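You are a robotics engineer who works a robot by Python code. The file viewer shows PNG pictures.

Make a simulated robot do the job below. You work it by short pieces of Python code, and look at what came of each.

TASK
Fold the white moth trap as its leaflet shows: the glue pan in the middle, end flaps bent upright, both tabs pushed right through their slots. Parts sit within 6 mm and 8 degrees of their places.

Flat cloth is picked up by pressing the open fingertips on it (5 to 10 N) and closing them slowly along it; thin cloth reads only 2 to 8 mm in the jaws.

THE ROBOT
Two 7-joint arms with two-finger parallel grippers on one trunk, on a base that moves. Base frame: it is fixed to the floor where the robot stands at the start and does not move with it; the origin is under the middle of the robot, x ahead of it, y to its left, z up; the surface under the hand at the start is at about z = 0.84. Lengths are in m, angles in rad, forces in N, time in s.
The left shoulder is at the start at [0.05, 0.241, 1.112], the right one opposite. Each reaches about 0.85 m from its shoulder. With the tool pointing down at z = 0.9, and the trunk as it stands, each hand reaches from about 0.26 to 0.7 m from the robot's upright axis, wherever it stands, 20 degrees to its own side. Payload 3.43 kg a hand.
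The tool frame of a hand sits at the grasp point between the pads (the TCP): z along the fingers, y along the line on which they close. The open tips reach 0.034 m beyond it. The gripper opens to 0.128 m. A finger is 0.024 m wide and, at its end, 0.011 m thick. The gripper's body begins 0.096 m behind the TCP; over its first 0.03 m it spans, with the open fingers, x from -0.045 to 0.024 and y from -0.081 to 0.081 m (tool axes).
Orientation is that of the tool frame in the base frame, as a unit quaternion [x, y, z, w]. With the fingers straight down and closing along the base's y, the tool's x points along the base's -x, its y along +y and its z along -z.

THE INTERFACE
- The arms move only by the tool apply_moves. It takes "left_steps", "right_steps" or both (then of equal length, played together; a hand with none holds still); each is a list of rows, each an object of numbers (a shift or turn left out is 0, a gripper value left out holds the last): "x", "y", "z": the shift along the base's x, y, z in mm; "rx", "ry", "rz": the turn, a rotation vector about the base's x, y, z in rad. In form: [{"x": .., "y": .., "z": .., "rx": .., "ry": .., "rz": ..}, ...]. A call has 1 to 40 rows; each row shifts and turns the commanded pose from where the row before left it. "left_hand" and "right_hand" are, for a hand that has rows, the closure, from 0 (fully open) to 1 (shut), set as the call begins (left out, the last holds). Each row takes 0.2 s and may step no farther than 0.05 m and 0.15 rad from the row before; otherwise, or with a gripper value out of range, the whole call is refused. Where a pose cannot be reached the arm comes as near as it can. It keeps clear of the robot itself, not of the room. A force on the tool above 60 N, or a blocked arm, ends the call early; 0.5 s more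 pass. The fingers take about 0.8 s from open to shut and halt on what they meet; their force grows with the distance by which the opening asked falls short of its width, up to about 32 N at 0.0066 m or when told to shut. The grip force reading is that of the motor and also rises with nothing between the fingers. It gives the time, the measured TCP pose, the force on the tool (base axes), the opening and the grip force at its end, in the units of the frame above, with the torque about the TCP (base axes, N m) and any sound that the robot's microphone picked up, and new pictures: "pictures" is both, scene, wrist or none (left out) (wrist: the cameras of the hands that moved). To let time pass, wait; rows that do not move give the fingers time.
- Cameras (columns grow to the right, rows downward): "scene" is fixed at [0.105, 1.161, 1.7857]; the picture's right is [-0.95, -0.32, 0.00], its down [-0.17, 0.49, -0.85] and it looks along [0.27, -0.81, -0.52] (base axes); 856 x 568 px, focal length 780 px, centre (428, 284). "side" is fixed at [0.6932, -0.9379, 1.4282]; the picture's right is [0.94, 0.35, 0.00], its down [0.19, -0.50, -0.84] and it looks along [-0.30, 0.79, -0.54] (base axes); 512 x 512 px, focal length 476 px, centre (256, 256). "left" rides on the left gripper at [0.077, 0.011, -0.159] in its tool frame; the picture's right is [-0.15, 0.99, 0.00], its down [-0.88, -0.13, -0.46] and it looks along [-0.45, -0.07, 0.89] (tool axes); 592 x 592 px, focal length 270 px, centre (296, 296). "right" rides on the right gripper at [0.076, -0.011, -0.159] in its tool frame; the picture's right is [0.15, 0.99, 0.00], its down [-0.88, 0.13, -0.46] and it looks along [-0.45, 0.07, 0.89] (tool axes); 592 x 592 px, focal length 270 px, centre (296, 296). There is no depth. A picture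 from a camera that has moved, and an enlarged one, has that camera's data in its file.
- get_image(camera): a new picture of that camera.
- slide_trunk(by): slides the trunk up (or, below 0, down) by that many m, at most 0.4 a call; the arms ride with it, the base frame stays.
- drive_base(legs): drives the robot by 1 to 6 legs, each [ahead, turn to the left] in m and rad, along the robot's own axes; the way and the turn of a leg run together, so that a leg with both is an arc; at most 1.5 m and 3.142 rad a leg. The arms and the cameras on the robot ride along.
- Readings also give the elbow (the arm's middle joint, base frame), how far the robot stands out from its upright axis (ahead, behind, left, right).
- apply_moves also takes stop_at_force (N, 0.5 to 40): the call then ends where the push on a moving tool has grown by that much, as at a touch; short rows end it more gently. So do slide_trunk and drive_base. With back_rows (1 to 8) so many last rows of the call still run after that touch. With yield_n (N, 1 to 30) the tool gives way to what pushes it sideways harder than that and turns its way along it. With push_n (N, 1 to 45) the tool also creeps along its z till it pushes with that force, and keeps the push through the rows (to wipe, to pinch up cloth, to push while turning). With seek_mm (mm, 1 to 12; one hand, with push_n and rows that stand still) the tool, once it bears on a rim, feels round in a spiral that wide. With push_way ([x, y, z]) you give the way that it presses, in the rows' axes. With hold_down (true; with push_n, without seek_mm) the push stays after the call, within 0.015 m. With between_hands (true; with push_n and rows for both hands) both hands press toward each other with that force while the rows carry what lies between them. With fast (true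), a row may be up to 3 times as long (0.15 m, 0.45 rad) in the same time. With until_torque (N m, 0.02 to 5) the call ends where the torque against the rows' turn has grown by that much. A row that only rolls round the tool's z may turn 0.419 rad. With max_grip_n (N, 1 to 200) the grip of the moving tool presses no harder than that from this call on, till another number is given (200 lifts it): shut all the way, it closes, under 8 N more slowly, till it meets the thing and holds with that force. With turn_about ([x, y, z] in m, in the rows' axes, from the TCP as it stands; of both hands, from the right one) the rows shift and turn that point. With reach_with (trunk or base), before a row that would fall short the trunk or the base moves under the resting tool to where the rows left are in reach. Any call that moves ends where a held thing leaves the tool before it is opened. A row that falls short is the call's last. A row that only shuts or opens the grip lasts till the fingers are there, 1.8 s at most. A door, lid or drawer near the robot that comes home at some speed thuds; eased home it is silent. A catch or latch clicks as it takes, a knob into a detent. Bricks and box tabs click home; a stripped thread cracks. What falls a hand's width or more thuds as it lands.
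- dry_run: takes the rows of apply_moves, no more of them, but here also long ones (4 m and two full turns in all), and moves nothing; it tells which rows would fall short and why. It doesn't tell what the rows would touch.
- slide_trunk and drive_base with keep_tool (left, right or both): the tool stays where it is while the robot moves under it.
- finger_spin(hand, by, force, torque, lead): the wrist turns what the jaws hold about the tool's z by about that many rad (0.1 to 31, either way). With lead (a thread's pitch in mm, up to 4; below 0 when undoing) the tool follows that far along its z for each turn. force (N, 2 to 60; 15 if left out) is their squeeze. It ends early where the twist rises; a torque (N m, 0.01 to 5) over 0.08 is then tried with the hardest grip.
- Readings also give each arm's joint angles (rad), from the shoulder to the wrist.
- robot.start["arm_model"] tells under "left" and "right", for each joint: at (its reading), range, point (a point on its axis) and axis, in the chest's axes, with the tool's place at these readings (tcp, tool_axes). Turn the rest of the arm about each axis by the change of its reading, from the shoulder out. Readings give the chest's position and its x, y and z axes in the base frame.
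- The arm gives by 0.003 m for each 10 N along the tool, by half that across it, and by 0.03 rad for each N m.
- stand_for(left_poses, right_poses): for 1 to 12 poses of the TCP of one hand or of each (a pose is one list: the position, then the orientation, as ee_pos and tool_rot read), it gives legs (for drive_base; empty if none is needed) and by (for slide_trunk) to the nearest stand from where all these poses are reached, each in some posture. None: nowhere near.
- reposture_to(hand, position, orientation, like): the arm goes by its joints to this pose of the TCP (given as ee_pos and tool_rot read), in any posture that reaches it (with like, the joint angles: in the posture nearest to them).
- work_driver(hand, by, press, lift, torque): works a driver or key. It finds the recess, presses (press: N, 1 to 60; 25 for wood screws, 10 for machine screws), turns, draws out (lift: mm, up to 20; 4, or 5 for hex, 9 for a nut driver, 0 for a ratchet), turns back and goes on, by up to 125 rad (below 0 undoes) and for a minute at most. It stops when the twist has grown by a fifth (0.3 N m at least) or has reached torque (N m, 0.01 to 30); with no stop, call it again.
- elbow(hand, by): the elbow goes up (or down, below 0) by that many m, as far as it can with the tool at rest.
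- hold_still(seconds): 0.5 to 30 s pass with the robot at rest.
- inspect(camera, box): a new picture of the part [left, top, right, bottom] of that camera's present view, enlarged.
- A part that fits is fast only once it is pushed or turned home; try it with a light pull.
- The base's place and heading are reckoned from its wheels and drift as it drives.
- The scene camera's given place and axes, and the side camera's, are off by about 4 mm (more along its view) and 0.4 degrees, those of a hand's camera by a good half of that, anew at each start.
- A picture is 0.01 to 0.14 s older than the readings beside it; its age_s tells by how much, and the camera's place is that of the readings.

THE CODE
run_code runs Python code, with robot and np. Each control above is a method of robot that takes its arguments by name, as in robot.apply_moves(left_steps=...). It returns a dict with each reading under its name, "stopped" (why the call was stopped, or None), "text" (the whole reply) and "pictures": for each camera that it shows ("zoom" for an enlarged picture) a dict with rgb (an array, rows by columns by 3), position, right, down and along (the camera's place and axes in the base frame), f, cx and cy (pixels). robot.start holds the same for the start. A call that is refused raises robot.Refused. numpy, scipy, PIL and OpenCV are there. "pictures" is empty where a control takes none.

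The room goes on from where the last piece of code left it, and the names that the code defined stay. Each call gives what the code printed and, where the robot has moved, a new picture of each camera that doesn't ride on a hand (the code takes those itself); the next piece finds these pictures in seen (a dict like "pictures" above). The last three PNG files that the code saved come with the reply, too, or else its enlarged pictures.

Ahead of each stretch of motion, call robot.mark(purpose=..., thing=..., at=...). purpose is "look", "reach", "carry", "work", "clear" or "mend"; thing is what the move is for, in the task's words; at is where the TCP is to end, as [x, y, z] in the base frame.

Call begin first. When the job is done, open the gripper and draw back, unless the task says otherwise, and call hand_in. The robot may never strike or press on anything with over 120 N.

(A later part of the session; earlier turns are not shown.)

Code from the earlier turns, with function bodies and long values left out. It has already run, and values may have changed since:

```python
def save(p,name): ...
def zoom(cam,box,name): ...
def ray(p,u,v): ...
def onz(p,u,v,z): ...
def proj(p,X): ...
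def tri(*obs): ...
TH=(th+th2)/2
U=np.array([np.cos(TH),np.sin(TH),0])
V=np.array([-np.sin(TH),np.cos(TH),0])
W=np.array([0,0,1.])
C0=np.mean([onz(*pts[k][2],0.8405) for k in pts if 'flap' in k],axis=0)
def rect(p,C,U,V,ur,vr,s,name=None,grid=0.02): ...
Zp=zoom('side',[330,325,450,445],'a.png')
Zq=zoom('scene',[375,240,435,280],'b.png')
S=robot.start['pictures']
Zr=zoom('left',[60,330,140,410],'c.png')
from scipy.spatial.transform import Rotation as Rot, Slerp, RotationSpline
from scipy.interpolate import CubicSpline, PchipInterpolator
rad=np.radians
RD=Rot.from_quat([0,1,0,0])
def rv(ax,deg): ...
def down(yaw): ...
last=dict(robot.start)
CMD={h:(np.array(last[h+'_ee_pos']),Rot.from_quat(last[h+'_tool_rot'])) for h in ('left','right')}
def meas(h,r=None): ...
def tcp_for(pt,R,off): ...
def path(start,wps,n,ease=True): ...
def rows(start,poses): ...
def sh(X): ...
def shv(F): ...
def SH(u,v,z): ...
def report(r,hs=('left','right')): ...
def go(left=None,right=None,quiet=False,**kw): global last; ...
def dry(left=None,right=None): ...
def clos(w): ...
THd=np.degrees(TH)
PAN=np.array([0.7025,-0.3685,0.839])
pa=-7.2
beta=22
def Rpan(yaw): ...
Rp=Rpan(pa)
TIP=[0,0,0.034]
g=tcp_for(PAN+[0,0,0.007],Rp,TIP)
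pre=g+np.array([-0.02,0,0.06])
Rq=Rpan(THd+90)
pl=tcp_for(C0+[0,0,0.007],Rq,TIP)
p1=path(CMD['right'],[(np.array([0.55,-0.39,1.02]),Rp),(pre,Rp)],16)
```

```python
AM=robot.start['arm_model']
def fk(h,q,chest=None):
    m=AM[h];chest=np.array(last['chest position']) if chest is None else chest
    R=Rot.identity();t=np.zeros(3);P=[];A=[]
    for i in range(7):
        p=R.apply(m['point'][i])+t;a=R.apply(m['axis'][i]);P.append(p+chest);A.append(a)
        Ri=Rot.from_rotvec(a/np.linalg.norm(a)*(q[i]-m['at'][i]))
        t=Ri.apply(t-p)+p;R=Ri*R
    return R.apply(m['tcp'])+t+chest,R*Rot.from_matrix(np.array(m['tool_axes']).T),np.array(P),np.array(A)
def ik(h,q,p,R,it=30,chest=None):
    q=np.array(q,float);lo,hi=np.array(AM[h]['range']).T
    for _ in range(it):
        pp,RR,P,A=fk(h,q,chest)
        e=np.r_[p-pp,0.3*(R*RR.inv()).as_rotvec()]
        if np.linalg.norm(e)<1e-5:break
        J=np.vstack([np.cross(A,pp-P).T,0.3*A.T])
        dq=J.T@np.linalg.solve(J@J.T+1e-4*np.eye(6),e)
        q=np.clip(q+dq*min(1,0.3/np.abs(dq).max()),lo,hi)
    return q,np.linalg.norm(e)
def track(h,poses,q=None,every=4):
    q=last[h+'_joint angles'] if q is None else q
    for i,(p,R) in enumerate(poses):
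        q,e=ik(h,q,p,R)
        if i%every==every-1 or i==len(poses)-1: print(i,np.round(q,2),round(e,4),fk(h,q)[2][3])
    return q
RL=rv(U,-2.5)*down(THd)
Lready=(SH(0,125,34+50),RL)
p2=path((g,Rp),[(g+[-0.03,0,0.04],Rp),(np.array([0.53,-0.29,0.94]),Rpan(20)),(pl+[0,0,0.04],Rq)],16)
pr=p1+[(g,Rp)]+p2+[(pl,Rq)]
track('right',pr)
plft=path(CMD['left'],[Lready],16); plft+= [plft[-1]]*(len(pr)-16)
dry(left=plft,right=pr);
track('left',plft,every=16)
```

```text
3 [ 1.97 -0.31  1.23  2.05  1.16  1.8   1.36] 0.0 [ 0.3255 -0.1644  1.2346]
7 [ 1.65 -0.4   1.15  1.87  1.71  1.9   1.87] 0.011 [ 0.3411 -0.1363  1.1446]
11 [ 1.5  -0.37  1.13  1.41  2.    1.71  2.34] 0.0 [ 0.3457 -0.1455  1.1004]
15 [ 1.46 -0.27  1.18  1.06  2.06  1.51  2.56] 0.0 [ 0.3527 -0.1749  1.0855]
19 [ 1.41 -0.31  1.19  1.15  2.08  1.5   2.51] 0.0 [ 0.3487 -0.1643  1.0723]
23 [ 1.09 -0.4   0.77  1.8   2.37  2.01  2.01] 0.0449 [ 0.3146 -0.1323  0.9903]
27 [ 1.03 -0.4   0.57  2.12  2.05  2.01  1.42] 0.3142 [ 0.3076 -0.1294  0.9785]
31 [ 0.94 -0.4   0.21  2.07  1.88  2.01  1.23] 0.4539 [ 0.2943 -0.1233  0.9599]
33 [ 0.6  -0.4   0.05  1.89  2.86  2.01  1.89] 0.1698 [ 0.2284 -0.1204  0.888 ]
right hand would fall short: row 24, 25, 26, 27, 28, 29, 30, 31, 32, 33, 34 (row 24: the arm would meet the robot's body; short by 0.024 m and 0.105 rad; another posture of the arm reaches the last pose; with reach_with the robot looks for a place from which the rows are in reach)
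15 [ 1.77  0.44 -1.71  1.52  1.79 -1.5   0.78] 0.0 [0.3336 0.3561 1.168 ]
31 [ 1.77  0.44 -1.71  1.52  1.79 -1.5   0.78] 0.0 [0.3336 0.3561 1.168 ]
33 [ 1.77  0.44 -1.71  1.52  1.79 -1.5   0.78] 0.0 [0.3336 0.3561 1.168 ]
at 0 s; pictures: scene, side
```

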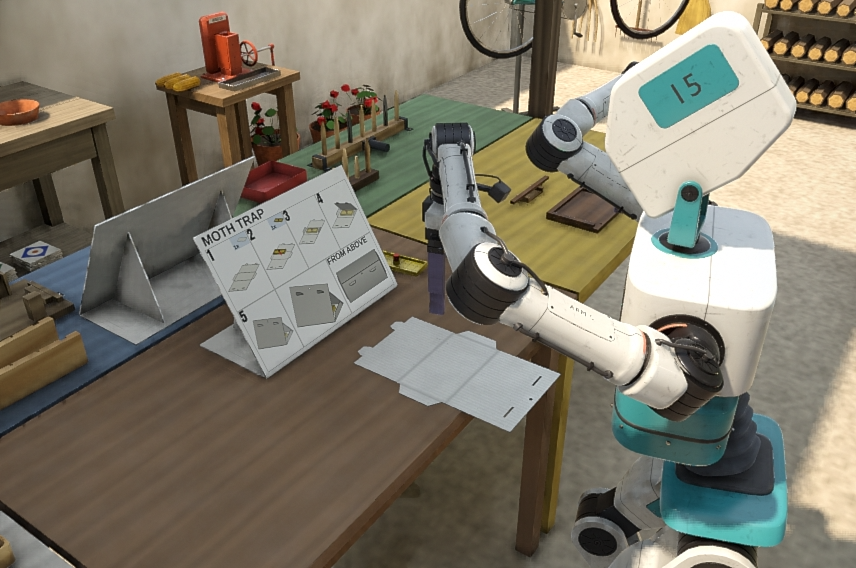

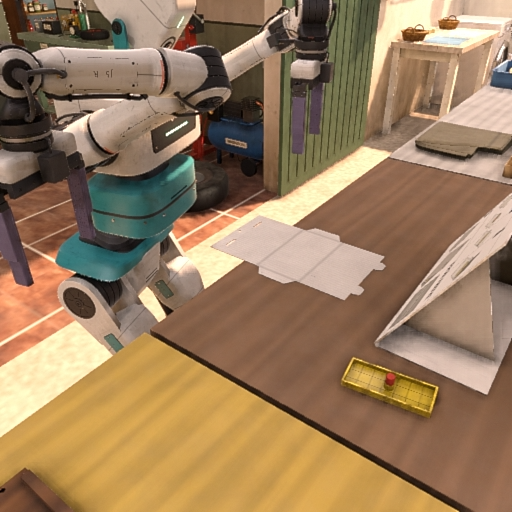

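```python
rng=np.random.default_rng(0)
def sols(h,p,R,n=80):
    lo,hi=np.array(AM[h]['range']).T;out=[]
    for _ in range(n):
        q,e=ik(h,rng.uniform(lo,hi),p,R,it=50)
        if e<1e-3: out.append((np.minimum(q-lo,hi-q).min(),q,fk(h,q)[2][3]))
    out.sort(key=lambda x:-x[0]);return out
for nm,(p,R) in {'pre':(pre,Rp),'place':(pl,Rq)}.items():
    print(nm)
    for m,q,e in sols('right',p,R)[:14]: print(round(m,2),np.round(q,2),e)
```

```text
pre
0.74 [ 1.71  0.73 -1.67  1.06  1.49 -1.26  0.48] [ 0.292  -0.4333  1.143 ]
0.37 [ 1.96  0.66 -2.19  1.06  1.85 -1.05  0.45] [ 0.2909 -0.4179  1.1971]
0.37 [ 1.96  0.66 -2.19  1.06  1.86 -1.05  0.45] [ 0.2909 -0.4178  1.1972]
0.34 [ 1.83  0.71 -1.92  1.06 -1.49  1.17 -2.67] [ 0.2908 -0.429   1.1687]
0.32 [ 1.93  0.67 -2.14  1.06 -1.33  1.08 -2.68] [ 0.2907 -0.4205  1.192 ]
0.29 [ 1.99  0.64 -2.27  1.06 -1.22  1.02 -2.7 ] [ 0.2911 -0.4133  1.2054]
0.29 [ 1.17  0.48 -0.44  1.06  0.6  -1.72  0.22] [ 0.3145 -0.3761  1.0211]
0.29 [ 1.17  0.48 -0.44  1.06  0.6  -1.72  0.22] [ 0.3146 -0.3756  1.0207]
0.29 [ 1.99  0.64 -2.28  1.06  1.93 -1.02  0.44] [ 0.2912 -0.4128  1.2061]
0.27 [ 1.41  0.69 -1.08  1.06 -2.03  1.49 -2.73] [ 0.299  -0.4241  1.0817]
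0.25 [ 1.37  0.67 -0.99  1.06 -2.1   1.52 -2.75] [ 0.3007 -0.4201  1.0724]
0.23 [ 1.13  0.36 -0.2   1.06  0.36 -1.78  0.1 ] [ 0.3225 -0.3452  1.0053]
0.23 [ 1.17  0.01  0.41  1.06 -0.33 -1.78 -0.27] [ 0.3423 -0.2532  1.0071]
0.22 [ 1.16  0.03  0.38  1.06 -0.3  -1.79 -0.25] [ 0.3415 -0.2572  1.0056]
place
0.67 [ 1.66  0.6  -1.72  1.84  1.64 -1.07 -0.06] [ 0.3172 -0.3982  1.1326]
0.67 [ 1.38  0.59 -1.38  1.84  1.46 -1.31 -0.07] [ 0.3143 -0.3971  1.064 ]
0.65 [ 1.32  0.58 -1.31  1.84  1.43 -1.35 -0.07] [ 0.313  -0.3947  1.0513]
0.59 [ 1.26  0.56 -1.23  1.84  1.39 -1.41 -0.08] [ 0.3111 -0.3904  1.0346]
0.55 [ 1.21  0.55 -1.17  1.84  1.36 -1.46 -0.09] [ 0.3095 -0.3867  1.0232]
0.35 [ 1.01  0.45 -0.91  1.84  1.2  -1.66 -0.15] [ 0.2993 -0.3599  0.97  ]
0.24 [ 0.92  0.37 -0.79  1.84  1.11 -1.77 -0.2 ] [ 0.2921 -0.3397  0.9444]
0.14 [ 0.84  0.29 -0.67  1.84  1.01 -1.87 -0.26] [ 0.284  -0.3159  0.922 ]
0.11 [ 2.12  0.4  -2.32  1.84 -1.03  0.62  2.89] [ 0.3058 -0.3464  1.2537]
0.02 [ 0.76  0.17 -0.54  1.84  0.88 -1.98 -0.35] [ 0.2733 -0.2838  0.9004]
0.02 [ 1.    0.44 -0.91  1.84 -1.94  1.67  2.98] [ 0.2988 -0.3587  0.9681]
0.01 [ 0.75  0.16 -0.53  1.84  0.86 -2.   -0.36] [ 0.2721 -0.28    0.8984]
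at 0 s; pictures: none, as the robot has not moved
```

```python
q0=np.array(last['right_joint angles'])
for P_ in ([0.52,-0.41,1.03],[0.58,-0.39,1.0]):
  for like in ([1.75,0.75,-1.7,1.5,1.5,-1.25,0.4],[1.75,0.75,-1.7,1.5,-1.5,1.25,-2.6],[1.3,0.5,-0.8,1.5,0.9,-1.7,0.4]):
    q1,e=ik('right',like,np.array(P_),Rp); print(P_,np.round(q1,2),e)
    print(np.array([fk('right',q0+(q1-q0)*s)[0] for s in np.linspace(0,1,9)]).T)
```

```text
[0.52, -0.41, 1.03] [ 1.99  1.2  -1.66  1.69  1.53 -1.53  0.61] 9.954294873365213e-07
[[ 0.2011  0.0765 -0.0612 -0.1088  0.0009  0.2358  0.4745  0.5864  0.52  ]
 [-0.4759 -0.5913 -0.5762 -0.4253 -0.2245 -0.0954 -0.1104 -0.2459 -0.41  ]
 [ 1.0763  1.1934  1.3751  1.5583  1.6663  1.6432  1.485   1.2493  1.03  ]]
[0.52, -0.41, 1.03] [ 2.02  1.2  -1.7   1.69 -1.6   1.52 -2.53] 9.780611016831135e-07
[[ 0.2011  0.0702 -0.0245 -0.0396  0.0412  0.1949  0.3659  0.4893  0.52  ]
 [-0.4759 -0.471  -0.389  -0.26   -0.1377 -0.078  -0.1131 -0.237  -0.41  ]
 [ 1.0763  1.1544  1.2336  1.2999  1.3359  1.3262  1.2645  1.1585  1.03  ]]
[0.52, -0.41, 1.03] [ 1.17  0.99 -0.53  1.69  1.14 -1.95  0.51] 2.0887727242816393e-06
[[ 0.2011  0.0954  0.0097  0.0143  0.1385  0.3406  0.5233  0.5929  0.52  ]
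 [-0.4759 -0.596  -0.6324 -0.5709 -0.4477 -0.3309 -0.2813 -0.3178 -0.41  ]
 [ 1.0763  1.1533  1.3169  1.5073  1.6338  1.6224  1.4645  1.2299  1.03  ]]
[0.58, -0.39, 1.0] [ 1.89  1.02 -1.69  1.49  1.51 -1.42  0.59] 9.932983141058528e-08
[[ 0.2011  0.0897 -0.028  -0.058   0.0594  0.2929  0.5288  0.6425  0.58  ]
 [-0.4759 -0.5917 -0.5806 -0.4336 -0.2292 -0.0855 -0.082  -0.2106 -0.39  ]
 [ 1.0763  1.202   1.3961  1.5878  1.6932  1.655   1.4765  1.225   1.    ]]
[0.58, -0.39, 1.0] [ 1.92  1.02 -1.74  1.49 -1.61  1.4  -2.55] 1.0808835938011732e-07
[[ 0.2011  0.0739 -0.02   -0.0344  0.0517  0.2179  0.4056  0.5433  0.58  ]
 [-0.4759 -0.4768 -0.3972 -0.2615 -0.1235 -0.0452 -0.0689 -0.1964 -0.39  ]
 [ 1.0763  1.1641  1.2582  1.337   1.3751  1.3533  1.2684  1.139   1.    ]]
[0.58, -0.39, 1.0] [ 1.21  0.84 -0.64  1.49  1.02 -1.84  0.46] 2.9992854823374053e-07
[[ 0.2011  0.1037  0.0324  0.0527  0.189   0.3971  0.5819  0.6522  0.58  ]
 [-0.4759 -0.5954 -0.6311 -0.5678 -0.4407 -0.3181 -0.2625 -0.2959 -0.39  ]
 [ 1.0763  1.1645  1.3376  1.5313  1.6533  1.6319  1.4614  1.2137  1.    ]]
at 0 s; pictures: none, as the robot has not moved
```

```python
P_=np.array([0.51,-0.415,1.02])
q1,e=ik('right',[1.6,0.9,-1.3,1.6,1.4,-1.55,0.5],P_,Rp);print(q1)
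robot.mark(purpose='reach',thing='glue pan',at=[float(x) for x in g])
try:
    r=robot.reposture_to(hand='right',position=P_.tolist(),orientation=Rp.as_quat().tolist(),like=q1.tolist())
    last=r;CMD['right']=(P_,Rp);print(r['text']);report(r)
except robot.Refused as ex: print('refused',ex)
```

```text
[ 1.6381  1.2284 -1.2484  1.733   1.4308 -1.6343  0.5998]
refused it found no way there; nothing moved
at 0 s; pictures: scene, side
```

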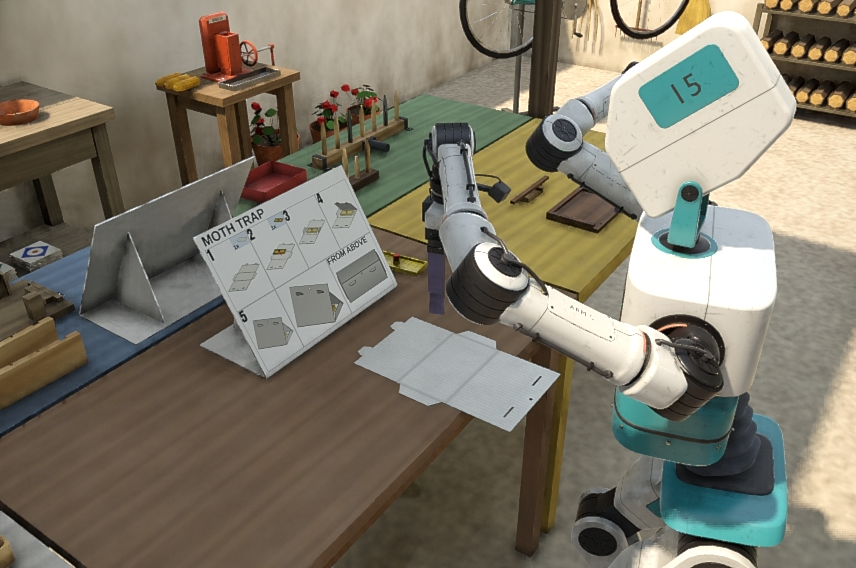

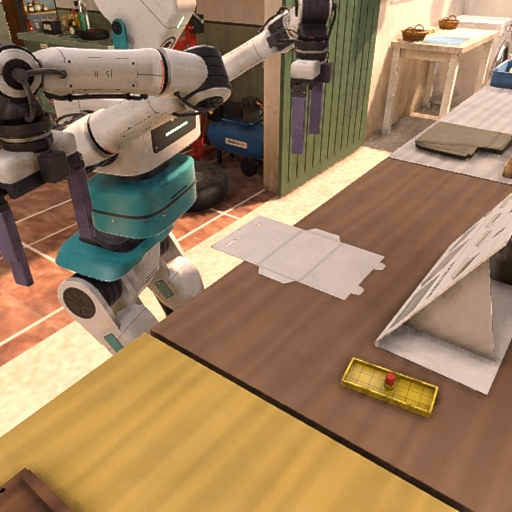

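```python
from scipy.optimize import minimize
def rotm(a,t):
    a=a/np.linalg.norm(a);K=np.array([[0,-a[2],a[1]],[a[2],0,-a[0]],[-a[1],a[0],0]])
    return np.eye(3)+np.sin(t)[:,None,None]*K+(1-np.cos(t))[:,None,None]*(K@K)
def fkN(h,Q):
    m=AM[h];n=len(Q);R=np.tile(np.eye(3),(n,1,1));t=np.tile(np.array(last['chest position']),(n,1));P=[]
    for i in range(7):
        p=np.array(m['point'][i]);P.append(R@p+t)
        Ri=rotm(np.array(m['axis'][i]),Q[:,i]-m['at'][i]);ti=p-Ri@p
        t=t+np.einsum('nij,nj->ni',R,ti);R=R@Ri
    return R@np.array(m['tcp'])+t,R@np.array(m['tool_axes']).T,np.stack(P,1)
lo,hi=np.array(AM['right']['range']).T
PE=np.array([0.60,-0.385,0.99])
def cost(x,show=False):
    qm,qe=x[:7],x[7:];s=np.linspace(0,1,11)[:,None];c=0
    for a,b in ((q0,qm),(qm,qe)):
        T,R,P=fkN('right',a+(b-a)*s)
        L=np.linalg.norm(np.diff(T,axis=0),axis=1).sum()
        ang=np.arccos(np.clip((np.einsum('nij,nij->n',R[1:],R[:-1])-1)/2,-1,1)).sum()
        d=(T[-1]-T[0]);tt=np.clip((T-T[0])@d/(d@d),0,1);dev=np.linalg.norm(T-T[0]-tt[:,None]*d,axis=1).max()
        sink=min(T[0,2],T[-1,2])-T[:,2].min()
        E=P[:,3]
        c+=L+0.1*ang+0.05*np.linalg.norm(b-a)+200*max(0,dev-0.12)**2+400*max(0,sink-0.02)**2+200*(np.maximum(0,0.98-T[:,2])**2).sum()
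        c+=200*(np.maximum(0,E[:,1]+0.2)**2).sum()+200*(np.maximum(0,0.95-E[:,2])**2).sum()+200*(np.maximum(0,T[:,0]-0.64)**2).sum()+200*(np.maximum(0,T[:,1]+0.25)**2).sum()
        if show: print(L,ang,dev,sink);print(T.T);print(E.T)
    c+=2000*((T[-1]-PE)**2).sum()+50*((R[-1]-Rp.as_matrix())**2).sum()
    return c
best=[]
for k in range(8):
    x0=np.r_[(q0+q1)/2+rng.normal(0,0.5,7),q1];x0=np.clip(x0,np.r_[lo,lo]+.15,np.r_[hi,hi]-.15)
    o=minimize(cost,x0,method='SLSQP',bounds=list(zip(np.r_[lo,lo]+.15,np.r_[hi,hi]-.15)),options=dict(maxiter=120));best.append((o.fun,o.x));print(round(o.fun,3),np.round(o.x,2))
best.sort(key=lambda a:a[0]);xb=best[0][1];cost(xb,True)
```

```text
2.118 [ 0.53  0.85  1.39  0.8   1.94 -1.31  0.41  1.18  0.74 -0.56  1.41  0.9  -1.86  0.39]
2.118 [ 0.53  0.85  1.39  0.8   1.94 -1.31  0.41  1.18  0.74 -0.56  1.41  0.9  -1.86  0.39]
2.118 [ 0.53  0.85  1.39  0.8   1.94 -1.32  0.41  1.18  0.74 -0.56  1.41  0.9  -1.86  0.39]
3.596 [-0.27  1.22 -0.36  2.2   1.59  1.86  0.53  1.23  0.83 -0.69  1.45  1.01 -1.78  0.46]
3.041 [-0.53  1.45  0.18  1.59  2.71  1.86  1.08  1.16  0.77 -0.55  1.46  0.92 -1.84  0.41]
3.65 [-0.47  1.35  0.01  2.33  0.56  1.86 -0.02  1.43  0.93 -1.03  1.44  1.21 -1.63  0.53]
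2.118 [ 0.53  0.85  1.39  0.8   1.94 -1.32  0.41  1.18  0.74 -0.56  1.41  0.9  -1.86  0.39]
3.041 [-0.53  1.45  0.17  1.59  2.71  1.86  1.06  1.15  0.76 -0.53  1.46  0.9  -1.85  0.41]
0.6241601939392982 3.526481544556801 0.12061880791233388 0.0038617929451520983
[[ 0.2011  0.1859  0.1831  0.1971  0.2266  0.2655  0.3057  0.339   0.3591  0.3624  0.348 ]
 [-0.4759 -0.5825 -0.6819 -0.767  -0.8329 -0.8767 -0.8981 -0.8988 -0.8818 -0.8512 -0.8114]
 [ 1.0763  1.0724  1.0884  1.1148  1.1417  1.1618  1.1714  1.1704  1.1612  1.1473  1.1321]]
[[ 0.3231  0.3436  0.3543  0.3547  0.345   0.3259  0.2987  0.2652  0.2275  0.1882  0.1495]
 [-0.2067 -0.2383 -0.27   -0.3013 -0.3321 -0.3618 -0.3903 -0.4172 -0.4423 -0.4653 -0.4859]
 [ 1.2568  1.2145  1.1688  1.1221  1.0771  1.036   1.0011  0.9741  0.9561  0.948   0.9496]]
0.5583607136316782 2.613145736181805 0.08876953934141985 0.0
[[ 0.348   0.42    0.4803  0.5279  0.563   0.5866  0.6004  0.6067  0.6075  0.6048  0.6001]
 [-0.8114 -0.7545 -0.6927 -0.6302 -0.5706 -0.5173 -0.4725 -0.4373 -0.4117 -0.395  -0.3853]
 [ 1.1321  1.1383  1.1353  1.1243  1.1068  1.085   1.0613  1.038   1.0173  1.0009  0.99  ]]
[[ 0.1495  0.1648  0.1798  0.1943  0.2083  0.2215  0.234   0.2455  0.2561  0.2657  0.2743]
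 [-0.4859 -0.4832 -0.48   -0.4763 -0.4722 -0.4676 -0.4628 -0.4578 -0.4526 -0.4475 -0.4425]
 [ 0.9496  0.9557  0.9626  0.9702  0.9784  0.9872  0.9965  1.0063  1.0165  1.027   1.0378]]
at 0 s; pictures: none, as the robot has not moved
```

```python
def cost(x,show=False):
    qm,qe=x[:7],x[7:];s=np.linspace(0,1,11)[:,None];c=0
    for a,b in ((q0,qm),(qm,qe)):
        T,R,P=fkN('right',a+(b-a)*s)
        L=np.linalg.norm(np.diff(T,axis=0),axis=1).sum()
        ang=np.arccos(np.clip((np.einsum('nij,nij->n',R[1:],R[:-1])-1)/2,-1,1)).sum()
        d=(T[-1]-T[0]);tt=np.clip((T-T[0])@d/(d@d),0,1);dev=np.linalg.norm(T-T[0]-tt[:,None]*d,axis=1).max()
        sink=min(T[0,2],T[-1,2])-T[:,2].min()
        E=P[:,3];Wr=P[:,5]
        c+=L+0.1*ang+0.05*np.linalg.norm(b-a)+200*max(0,dev-0.16)**2+400*max(0,sink-0.025)**2+200*(np.maximum(0,0.98-T[:,2])**2).sum()
        for X in (E,Wr,(E+Wr)/2):
            c+=200*(np.maximum(0,np.minimum(0.95-X[:,2],(X-C0)@U+0.21))**2).sum()
        c+=200*(np.maximum(0,np.minimum(E[:,1]+0.28,0.27-E[:,0]))**2).sum()+200*(np.maximum(0,T[:,0]-0.64)**2).sum()+200*(np.maximum(0,T[:,1]+0.25)**2).sum()
        if show: print(L,ang,dev,sink);print(T.T);print(E.T)
    c+=2000*((T[-1]-PE)**2).sum()+50*((R[-1]-Rp.as_matrix())**2).sum()
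    return c
best=[]
for k in range(14):
    x0=np.r_[(q0+q1)/2+rng.normal(0,0.9,7),q1];x0=np.clip(x0,np.r_[lo,lo]+.15,np.r_[hi,hi]-.15)
    o=minimize(cost,x0,method='SLSQP',bounds=list(zip(np.r_[lo,lo]+.15,np.r_[hi,hi]-.15)),options=dict(maxiter=120));best.append((o.fun,o.x));print(round(o.fun,3),np.round(o.x,2))
best.sort(key=lambda a:a[0]);xb2=best[0][1];cost(xb2,True)
```

```text
2.799 [ 0.54  1.19  1.44  0.18 -0.82  0.55  1.    1.16  0.74 -0.53  1.41  0.88 -1.86  0.38]
2.662 [-0.53  1.51  0.25  1.63  2.71  1.86  1.    1.16  0.77 -0.56  1.45  0.92 -1.85  0.41]
2.112 [ 0.55  0.84  1.33  0.86  1.87 -1.36  0.39  1.18  0.74 -0.55  1.41  0.9  -1.86  0.39]
2.112 [ 0.55  0.83  1.33  0.86  1.88 -1.35  0.4   1.18  0.74 -0.56  1.41  0.9  -1.86  0.39]
2.112 [ 0.54  0.84  1.32  0.86  1.88 -1.35  0.4   1.18  0.74 -0.56  1.41  0.9  -1.86  0.39]
2.112 [ 0.55  0.84  1.33  0.86  1.88 -1.35  0.4   1.18  0.74 -0.56  1.41  0.9  -1.86  0.39]
2.112 [ 0.55  0.84  1.33  0.86  1.88 -1.35  0.4   1.18  0.74 -0.56  1.41  0.9  -1.86  0.39]
2.119 [ 0.71  0.74  1.58  0.92  1.58 -1.57  0.39  1.18  0.74 -0.55  1.41  0.9  -1.86  0.39]
2.662 [-0.53  1.51  0.25  1.63  2.71  1.86  0.99  1.16  0.77 -0.56  1.45  0.92 -1.85  0.41]
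2.112 [ 0.55  0.84  1.33  0.86  1.88 -1.35  0.4   1.18  0.74 -0.56  1.41  0.9  -1.86  0.39]
2.112 [ 0.55  0.84  1.33  0.86  1.88 -1.35  0.4   1.18  0.74 -0.56  1.41  0.9  -1.86  0.39]
2.112 [ 0.54  0.84  1.33  0.86  1.88 -1.35  0.4   1.18  0.74 -0.56  1.41  0.9  -1.86  0.39]
2.99 [ 2.82  0.3   1.32  0.62 -2.21 -0.76  0.82  1.17  0.74 -0.55  1.41  0.89 -1.86  0.39]
2.598 [ 0.08  2.   -0.56  1.53  2.71  1.86  1.04  1.41  0.92 -1.01  1.43  1.2  -1.64  0.52]
0.6649747328750995 3.6656096447427227 0.16016777280767533 0.0018713301471933175
[[ 0.2011  0.1826  0.1764  0.1884  0.2183  0.2607  0.3072  0.3483  0.3762  0.3855  0.3742]
 [-0.4759 -0.582  -0.6804 -0.7639 -0.8273 -0.868  -0.8855 -0.8818 -0.8604 -0.826  -0.7836]
 [ 1.0763  1.0744  1.0949  1.1278  1.1621  1.1887  1.2019  1.2005  1.1865  1.1641  1.1383]]
[[ 0.3231  0.3434  0.3542  0.3549  0.3458  0.3274  0.3011  0.2685  0.2317  0.193   0.1548]
 [-0.2067 -0.2379 -0.2692 -0.3001 -0.3305 -0.36   -0.3882 -0.4149 -0.4399 -0.4628 -0.4835]
 [ 1.2568  1.2151  1.17    1.1239  1.0794  1.0386  1.0037  0.9763  0.9578  0.9487  0.9492]]
0.5183452544816438 2.4692797209194746 0.07896385965021559 0.0
[[ 0.3742  0.4398  0.4941  0.5365  0.5675  0.5883  0.6005  0.606   0.6068  0.6043  0.6001]
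 [-0.7836 -0.7275 -0.6683 -0.6094 -0.5542 -0.5052 -0.4643 -0.4322 -0.409  -0.3938 -0.3853]
 [ 1.1383  1.1398  1.1335  1.1205  1.1023  1.0808  1.058   1.0359  1.0163  1.0006  0.99  ]]
[[ 0.1548  0.1696  0.184   0.198   0.2113  0.224   0.2359  0.2469  0.257   0.2661  0.2743]
 [-0.4835 -0.4809 -0.4778 -0.4742 -0.4702 -0.4659 -0.4614 -0.4567 -0.4519 -0.4472 -0.4425]
 [ 0.9492  0.9556  0.9627  0.9704  0.9788  0.9876  0.9969  1.0067  1.0168  1.0272  1.0378]]
at 0 s; pictures: none, as the robot has not moved
```

```python
print('post',onz(S['scene'],545,120,0.84),'tools',onz(S['scene'],378,175,0.84))
qm,qe=xb[:7],xb[7:]
pm,Rm,_,_=fk('right',qm)
qe2,e=ik('right',[1.35,0.85,-0.9,1.41,1.1,-1.7,0.45],PE,Rp)
robot.mark(purpose='reach',thing='glue pan',at=[float(x) for x in g])
def repo(h,p,R,q):
    global last
    try:
        r=robot.reposture_to(hand=h,position=np.array(p).tolist(),orientation=R.as_quat().tolist(),like=np.array(q).tolist())
        last=r;CMD[h]=(np.array(p),R);report(r,[h]);print(r[h+'_joint angles']);return True
    except robot.Refused as ex: print('refused',ex);return False
if repo('right',pm,Rm,qm):
    repo('right',PE,Rp,qe2) or repo('right',PE,Rp,qe)
print(last['text'])
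R1=robot.get_image(camera='right')['pictures']['right'];save(R1,'a.png')
```

```text
post [ 0.5582 -1.4961  0.84  ] tools [ 0.9402 -0.8567  0.84  ]
refused it found no way there; nothing moved
time_s: 0.0
left_ee_pos: [0.4363, 0.0657, 1.1075]
left_tool_rot: [-0.001, 1.0, 0.0, 0.0]
left_wrist_force: [-0.1, -0.3, 0.4]
left_ft_torque: [0.01, -0.02, -0.02]
left_grip_width: 0.1282
left_grasp_force: 0.1
left_joint angles: [2.108, 0.34, -1.566, 1.452, 2.061, -1.803, 1.173]
left_elbow: [0.3078, 0.3238, 1.2664]
right_ee_pos: [0.2008, -0.4762, 1.0761]
right_tool_rot: [0.001, 1.0, 0.0, 0.0]
right_wrist_force: [-0.4, -0.5, -0.4]
right_ft_torque: [-0.01, -0.01, -0.03]
right_grip_width: 0.1279
right_grasp_force: 0.1
right_joint angles: [2.033, -0.169, 1.178, 2.079, 0.939, 1.717, 1.091]
right_elbow: [0.3252, -0.2077, 1.2565]
trunk travel left (down, up): [-0.283, 0.118]
robot x, y, heading: [-0.0018, -0.0016, -0.005]
stands out: [0.481, 0.28, 0.385, 0.558]
chest position: [0.0002, 0.0006, 1.1123]
chest axes: [[1.0, 0.0, 0.0], [0.0, 1.0, 0.0], [0.0, 0.0, 1.0]]
at 0 s; pictures: scene, side, a.png
```

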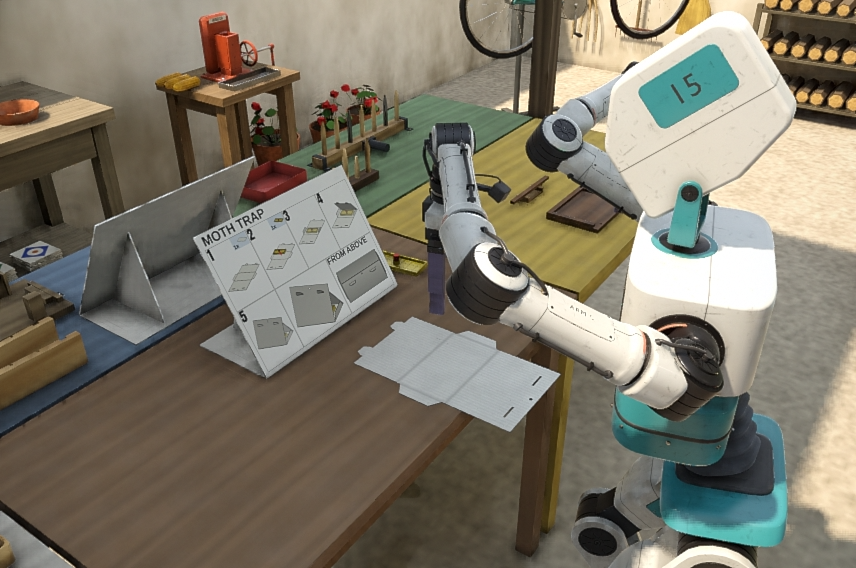

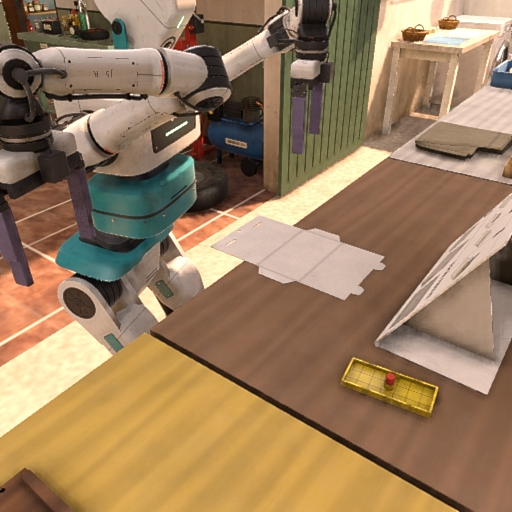

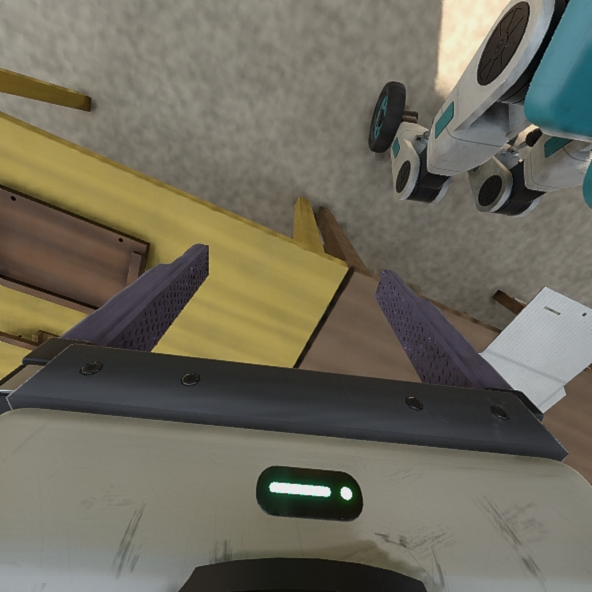

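```python
def cost(x,show=False):
    qm,qe=x[:7],x[7:];s=np.linspace(0,1,11)[:,None];c=0
    for a,b in ((q0,qm),(qm,qe)):
        T,R,P=fkN('right',a+(b-a)*s)
        L=np.linalg.norm(np.diff(T,axis=0),axis=1).sum()
        ang=np.arccos(np.clip((np.einsum('nij,nij->n',R[1:],R[:-1])-1)/2,-1,1)).sum()
        d=(T[-1]-T[0]);dev=np.linalg.norm(T-T[0]-s*d,axis=1).max()
        sink=min(T[0,2],T[-1,2])-T[:,2].min()
        E=P[:,3];Wr=P[:,5]
        c+=L+0.1*ang+0.05*np.linalg.norm(b-a)+1000*max(0,dev-0.15)**2+400*max(0,sink-0.02)**2+200*(np.maximum(0,0.98-T[:,2])**2).sum()
        for X in (E,Wr,(E+Wr)/2):
            c+=200*(np.maximum(0,np.minimum(1.0-X[:,2],(X-C0)@U+0.25))**2).sum()
        c+=200*(np.maximum(0,np.minimum(E[:,1]+0.28,0.27-E[:,0]))**2).sum()+200*(np.maximum(0,T[:,0]-0.64)**2).sum()+200*(np.maximum(0,T[:,1]+0.25)**2).sum()
        if show: print(L,ang,dev,sink);print(T.T);print(E.T)
    c+=2000*((T[-1]-PE)**2).sum()+50*((R[-1]-Rp.as_matrix())**2).sum()
    return c
best=[]
for k in range(10):
    x0=xb+rng.normal(0,0.4,14);x0=np.clip(x0,np.r_[lo,lo]+.25,np.r_[hi,hi]-.25)
    o=minimize(cost,x0,method='SLSQP',bounds=list(zip(np.r_[lo,lo]+.25,np.r_[hi,hi]-.25)),options=dict(maxiter=150));best.append((o.fun,o.x));print(round(o.fun,3),np.round(o.x,2))
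best.sort(key=lambda a:a[0]);xb3=best[0][1];cost(xb3,True)
def jp(h,qs,n):
    out=[]
    for a,b,k in zip(qs,qs[1:],n):
        for s in np.arange(1,k+1)/k: out.append(fk(h,a+(b-a)*s)[:2])
    return out
for X in (xb,xb3):
    dry(right=jp('right',[q0,X[:7],X[7:]],[24,12])+[(g,Rp),(np.array([0.53,-0.29,0.94]),Rpan(20)),(pl+[0,-0.05,0.02],Rq)]);
```

```text
2.558 [ 0.29  1.35  1.34  0.34  1.27 -0.47  0.4   1.26  0.83 -0.74  1.41  1.04 -1.76  0.45]
2.558 [ 0.29  1.35  1.34  0.34  1.27 -0.47  0.4   1.26  0.83 -0.74  1.41  1.04 -1.76  0.45]
2.558 [ 0.29  1.35  1.34  0.34  1.27 -0.47  0.4   1.26  0.83 -0.74  1.41  1.04 -1.76  0.45]
2.558 [ 0.29  1.35  1.34  0.34  1.27 -0.47  0.4   1.26  0.83 -0.74  1.41  1.04 -1.76  0.45]
2.558 [ 0.29  1.35  1.34  0.34  1.27 -0.47  0.41  1.26  0.83 -0.74  1.41  1.04 -1.76  0.45]
2.558 [ 0.29  1.35  1.34  0.34  1.27 -0.47  0.39  1.26  0.83 -0.74  1.41  1.04 -1.76  0.45]
2.558 [ 0.29  1.35  1.34  0.34  1.27 -0.47  0.4   1.26  0.83 -0.74  1.41  1.04 -1.76  0.45]
2.558 [ 0.29  1.35  1.34  0.34  1.27 -0.47  0.4   1.26  0.83 -0.74  1.41  1.04 -1.76  0.45]
2.558 [ 0.29  1.35  1.34  0.34  1.27 -0.47  0.4   1.26  0.83 -0.74  1.41  1.04 -1.76  0.45]
2.558 [ 0.29  1.35  1.34  0.34  1.27 -0.47  0.4   1.26  0.83 -0.74  1.41  1.04 -1.76  0.45]
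0.6141947729585465 3.514713352648185 0.15791752287887004 0.0077142311232194505
[[ 0.2011  0.1729  0.15    0.1375  0.1361  0.1434  0.1553  0.1679  0.1788  0.1875  0.1953]
 [-0.4759 -0.5731 -0.6678 -0.7572 -0.8389 -0.9105 -0.9697 -1.0149 -1.0445 -1.0578 -1.0546]
 [ 1.0763  1.0685  1.0744  1.0874  1.101   1.1101  1.1123  1.1084  1.1007  1.0924  1.0861]]
[[ 0.3231  0.3457  0.3522  0.3422  0.3169  0.2793  0.2334  0.1843  0.1372  0.0972  0.0687]
 [-0.2067 -0.2539 -0.3008 -0.3463 -0.3893 -0.429  -0.4642 -0.4943 -0.5186 -0.5364 -0.5474]
 [ 1.2568  1.2075  1.1539  1.1014  1.0552  1.0198  0.9985  0.9932  1.0041  1.0296  1.0666]]
0.8663960731601066 2.6046356901582337 0.1567179134513352 0.0
[[ 0.1953  0.2667  0.3436  0.4199  0.4896  0.5475  0.59    0.6154  0.624   0.6181  0.601 ]
 [-1.0546 -1.0239 -0.9796 -0.9209 -0.8492 -0.7675 -0.6804 -0.5936 -0.5126 -0.4425 -0.3866]
 [ 1.0861  1.0834  1.077   1.0679  1.0571  1.0455  1.0335  1.0215  1.0097  0.9986  0.9892]]
[[ 0.0687  0.0832  0.1     0.1189  0.1393  0.1606  0.1825  0.2042  0.2252  0.2451  0.2633]
 [-0.5474 -0.544  -0.5395 -0.5337 -0.5266 -0.5183 -0.5087 -0.498  -0.4863 -0.4737 -0.4606]
 [ 1.0666  1.0542  1.0437  1.0355  1.03    1.0273  1.0276  1.0311  1.0377  1.0474  1.0599]]
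every row is in reach
every row is in reach
at 0 s; pictures: scene, side
```

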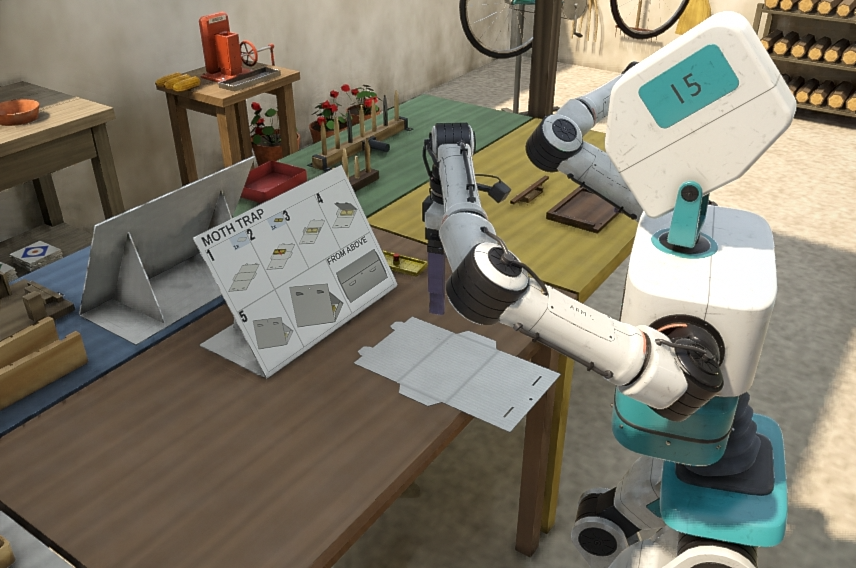

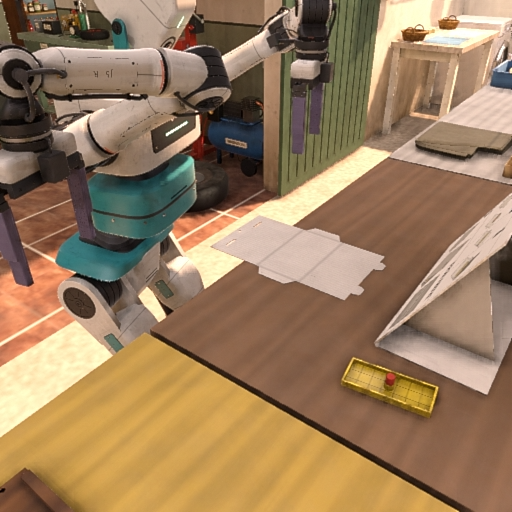

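```python
from scipy.special import comb
def bez(ctrl,n):
    k=len(ctrl)-1;s=np.linspace(0,1,n)[:,None]
    return sum(comb(k,i)*s**i*(1-s)**(k-i)*ctrl[i] for i in range(k+1))
def cost2(x,show=False):
    Q=bez(np.vstack([q0,x.reshape(-1,7)]),25);T,R,P=fkN('right',Q)
    dl=np.linalg.norm(np.diff(T,axis=0),axis=1)
    da=np.arccos(np.clip((np.einsum('nij,nij->n',R[1:],R[:-1])-1)/2,-1,1))
    E=P[:,3];Wr=P[:,5]
    c=24*((dl**2).sum()+0.04*(da**2).sum()+0.02*(np.diff(Q,axis=0)**2).sum())+200*(np.maximum(0,0.98-T[:,2])**2).sum()
    for X in (E,Wr,(E+Wr)/2): c+=300*(np.maximum(0,0.98-X[:,2])**2).sum()
    c+=200*(np.maximum(0,np.minimum(E[:,1]+0.28,0.27-E[:,0]))**2).sum()+200*(np.maximum(0,T[:,0]-0.64)**2).sum()+200*(np.maximum(0,T[:,1]+0.3)**2).sum()
    c+=20*(np.maximum(0,0.6-Q[:,3])**2).sum()+20*(np.maximum(0,lo+0.2-Q)**2).sum()+20*(np.maximum(0,Q-hi+0.2)**2).sum()
    c+=2000*((T[-1]-PE)**2).sum()+50*((R[-1]-Rp.as_matrix())**2).sum()
    if show: print(dl.sum(),da.sum());print(np.c_[T,E,Q][::2].round(2))
    return c
x0=np.array([q0+(xb[:7]-q0)*.5,xb[:7],(xb[:7]+xb[7:])/2,xb[7:]]).ravel()
o=minimize(cost2,x0,method='SLSQP',options=dict(maxiter=300));cost2(o.x,True)
CT=np.vstack([q0,o.x.reshape(-1,7)])
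ps=[fk('right',q)[:2] for q in bez(CT,36)[1:]]
dry(right=ps+[(g,Rp),(np.array([0.53,-0.29,0.94]),Rpan(20)),(pl+[0,-0.05,0.02],Rq),(pl+[0,-0.1,0.02],Rpan(130))]);
```

```text
0.8828689030305443 5.96657449889579
[[ 0.2  -0.48  1.08  0.32 -0.21  1.26  2.03 -0.17  1.18  2.08  0.94  1.72  1.09]
 [ 0.25 -0.55  1.1   0.35 -0.2   1.18  1.78 -0.17  1.11  1.79  0.97  1.61  1.05]
 [ 0.3  -0.6   1.12  0.36 -0.2   1.13  1.59 -0.19  1.1   1.62  0.92  1.37  0.98]
 [ 0.35 -0.65  1.14  0.36 -0.19  1.08  1.45 -0.21  1.12  1.54  0.83  1.03  0.9 ]
 [ 0.42 -0.69  1.16  0.35 -0.2   1.05  1.34 -0.2   1.14  1.52  0.72  0.63  0.82]
 [ 0.49 -0.7   1.18  0.35 -0.21  1.02  1.25 -0.15  1.15  1.52  0.61  0.19  0.73]
 [ 0.56 -0.69  1.19  0.34 -0.24  1.    1.18 -0.06  1.11  1.52  0.53 -0.25  0.65]
 [ 0.6  -0.66  1.19  0.33 -0.28  0.99  1.11  0.07  1.02  1.51  0.48 -0.67  0.58]
 [ 0.63 -0.61  1.18  0.32 -0.33  0.98  1.06  0.23  0.86  1.49  0.47 -1.05  0.52]
 [ 0.64 -0.56  1.16  0.3  -0.37  0.98  1.03  0.41  0.62  1.46  0.52 -1.37  0.48]
 [ 0.63 -0.5   1.11  0.28 -0.41  1.    1.03  0.58  0.29  1.42  0.61 -1.62  0.44]
 [ 0.62 -0.45  1.05  0.27 -0.44  1.02  1.08  0.71 -0.12  1.4   0.76 -1.77  0.43]
 [ 0.6  -0.39  0.99  0.27 -0.45  1.05  1.21  0.78 -0.62  1.41  0.95 -1.82  0.42]]
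every row is in reach
at 0 s; pictures: scene, side
```

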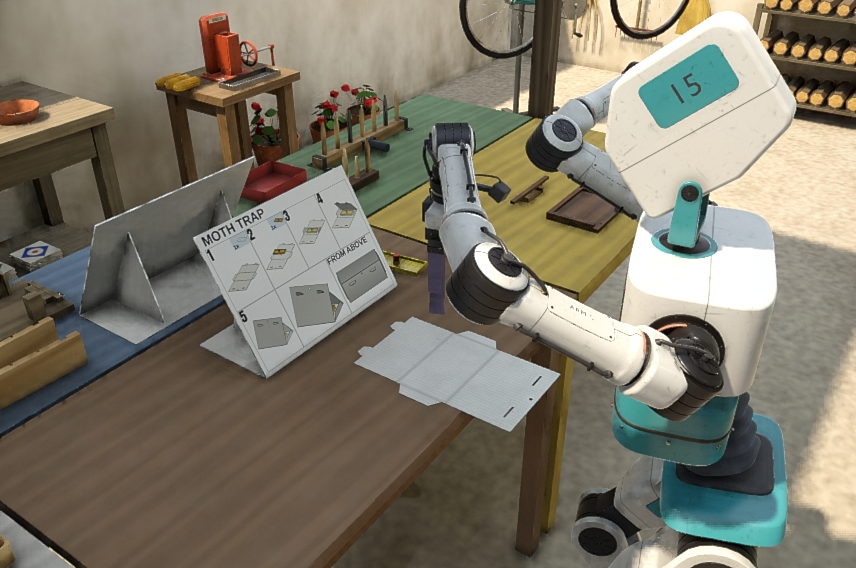

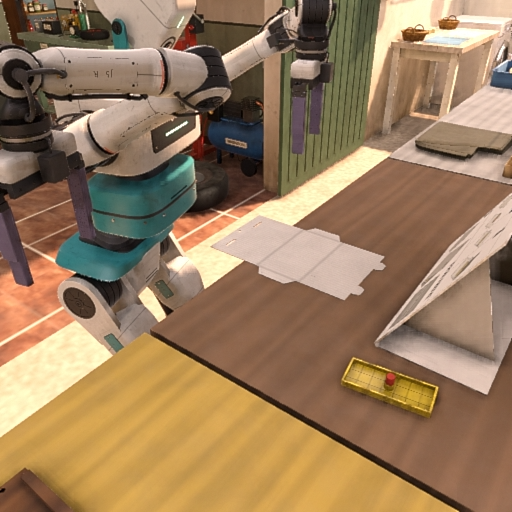

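```python
def resample(start,poses,dmax=0.04,amax=0.135,ramp=3):
    P=[start]+list(poses)
    d=[max(np.linalg.norm(b[0]-a[0])/dmax,(b[1]*a[1].inv()).magnitude()/amax,1e-6) for a,b in zip(P,P[1:])]
    s=np.r_[0,np.cumsum(d)]
    n=int(np.ceil(s[-1]))
    while True:
        w=np.minimum(1,np.minimum(np.arange(1,n+1),np.arange(n,0,-1))/(ramp+0.0))
        if w.sum()>=s[-1]:break
        n+=1
    t=np.minimum(np.cumsum(w)/w.sum()*s[-1],s[-1])
    pos=np.array([p[0] for p in P]);sl=Slerp(s,Rot.concatenate([p[1] for p in P]))
    return [(np.array([np.interp(x,s,pos[:,k]) for k in range(3)]),sl(x)) for x in t]
dense=[fk('right',q)[:2] for q in bez(CT,200)[3:]]
pre=g+np.array([-0.03,0.002,0.055])
full=resample(CMD['right'],dense+[(pre,Rp)]);print(len(full))
robot.mark(purpose='reach',thing='glue pan',at=g.tolist())
r=go(right=full[:37],right_hand=clos(0.09));print(r['right_joint angles'],r['right_elbow'])
if not r['stopped'] and r['right_joint angles'][5]<0 and np.linalg.norm(meas('right')[0]-CMD['right'][0])<0.005:
    r=go(right=full[37:],pictures='wrist');R1=r['pictures']['right'];save(R1,'a.png')
print(r['text'])
```

```text
49
t 7.8 stopped: None {}
  left tcp [0.4363 0.0657 1.1075] tip(sheet) [-48.5  81.3 233. ] meas-cmd [0. 0. 0.] rot [0. 0. 0.] F [-0.58  0.56  0.4 ] T [-0.05  0.02 -0.01] w 0.1282 g 0.1
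  right tcp [ 0.6371 -0.5355  1.1374] tip(sheet) [ 339.3 -432.5  285.5] meas-cmd [-1.73 -2.03 -0.17] rot [ 0.03  0.21 -0.01] F [ 0.01  0.32 -0.8 ] T [-0.01 -0.01  0.01] w 0.0898 g 0.0
[1.134, 0.332, 0.653, 1.435, 0.342, -1.585, 0.29] [0.3194, -0.3536, 1.0021]
t 10.7 stopped: None {}
  left tcp [0.4362 0.0657 1.1076] tip(sheet) [-48.6  81.3 233.1] meas-cmd [-0.1  -0.03  0.1 ] rot [ 0.03 -0.11  0.  ] F [ 0.83  0.75 -0.3 ] T [0.03 0.02 0.03] w 0.1282 g 0.0
  right tcp [ 0.6596 -0.3644  0.933 ] tip(sheet) [ 296.3 -269.6   61. ] meas-cmd [-0.39  0.41  0.48] rot [ 0.02  0.06 -0.15] F [-0.51 -0.04  0.3 ] T [0.01 0.   0.01] w 0.0898 g 0.0
time_s: 10.7
left_ee_pos: [0.4362, 0.0657, 1.1076]
left_tool_rot: [-0.001, 1.0, 0.0, 0.001]
left_wrist_force: [1.0, 0.5, -0.3]
left_ft_torque: [0.03, 0.01, 0.03]
left_grip_width: 0.1282
left_grasp_force: 0.0
left_joint angles: [2.108, 0.34, -1.566, 1.452, 2.059, -1.803, 1.173]
left_elbow: [0.3061, 0.3282, 1.2674]
right_ee_pos: [0.6596, -0.3644, 0.933]
right_tool_rot: [0.063, 0.98, -0.012, 0.19]
right_wrist_force: [-0.5, 0.1, 0.3]
right_ft_torque: [0.01, 0.0, 0.01]
right_grip_width: 0.0898
right_grasp_force: 0.0
right_joint angles: [1.094, 0.401, -0.251, 1.133, 0.429, -1.785, 0.15]
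right_elbow: [0.312, -0.3552, 0.9969]
right joints allow a turn about the tool's z of: [3.491, -3.316]
trunk travel left (down, up): [-0.283, 0.118]
robot x, y, heading: [-0.0018, -0.0016, -0.005]
stands out: [0.69, 0.28, 0.385, 0.428]
chest position: [0.0001, 0.0006, 1.1127]
chest axes: [[1.0, 0.0, 0.0001], [0.0, 1.0, 0.0], [-0.0001, 0.0, 1.0]]
at 11 s; pictures: scene, side, a.png
```

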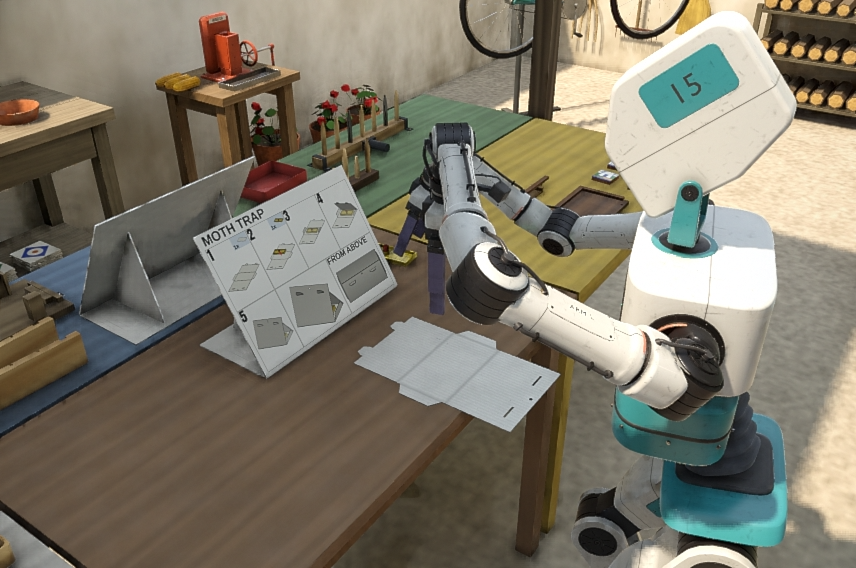

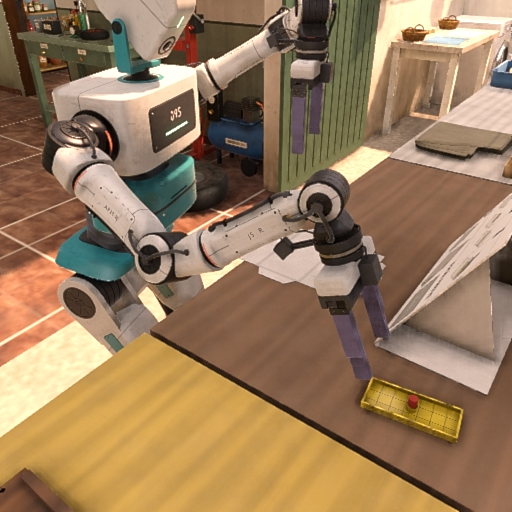

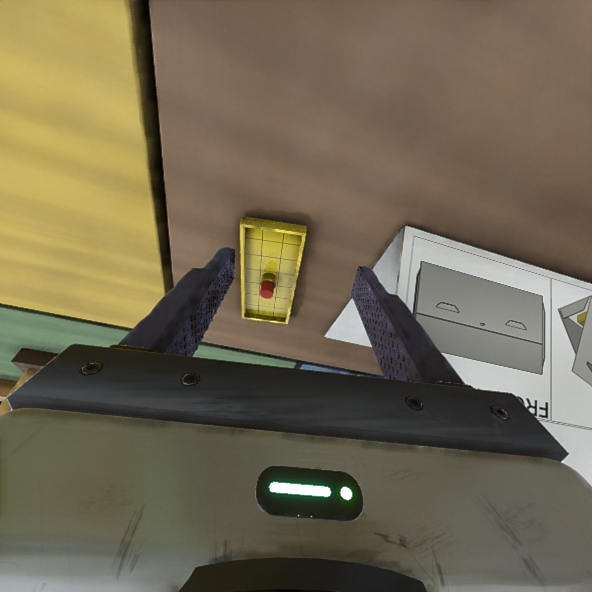

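```python
Zp=zoom('side',[350,350,470,470],'a.png')
Zr=zoom('right',[210,205,340,335],'b.png')
Zl=zoom('left',[110,65,390,345],'c.png');rect(Zl,C0,U,V,(-0.22,0.2),(-0.14,0.14),2000,'c.png');
```

```text
at 11 s; pictures: a.png, b.png, c.png
```

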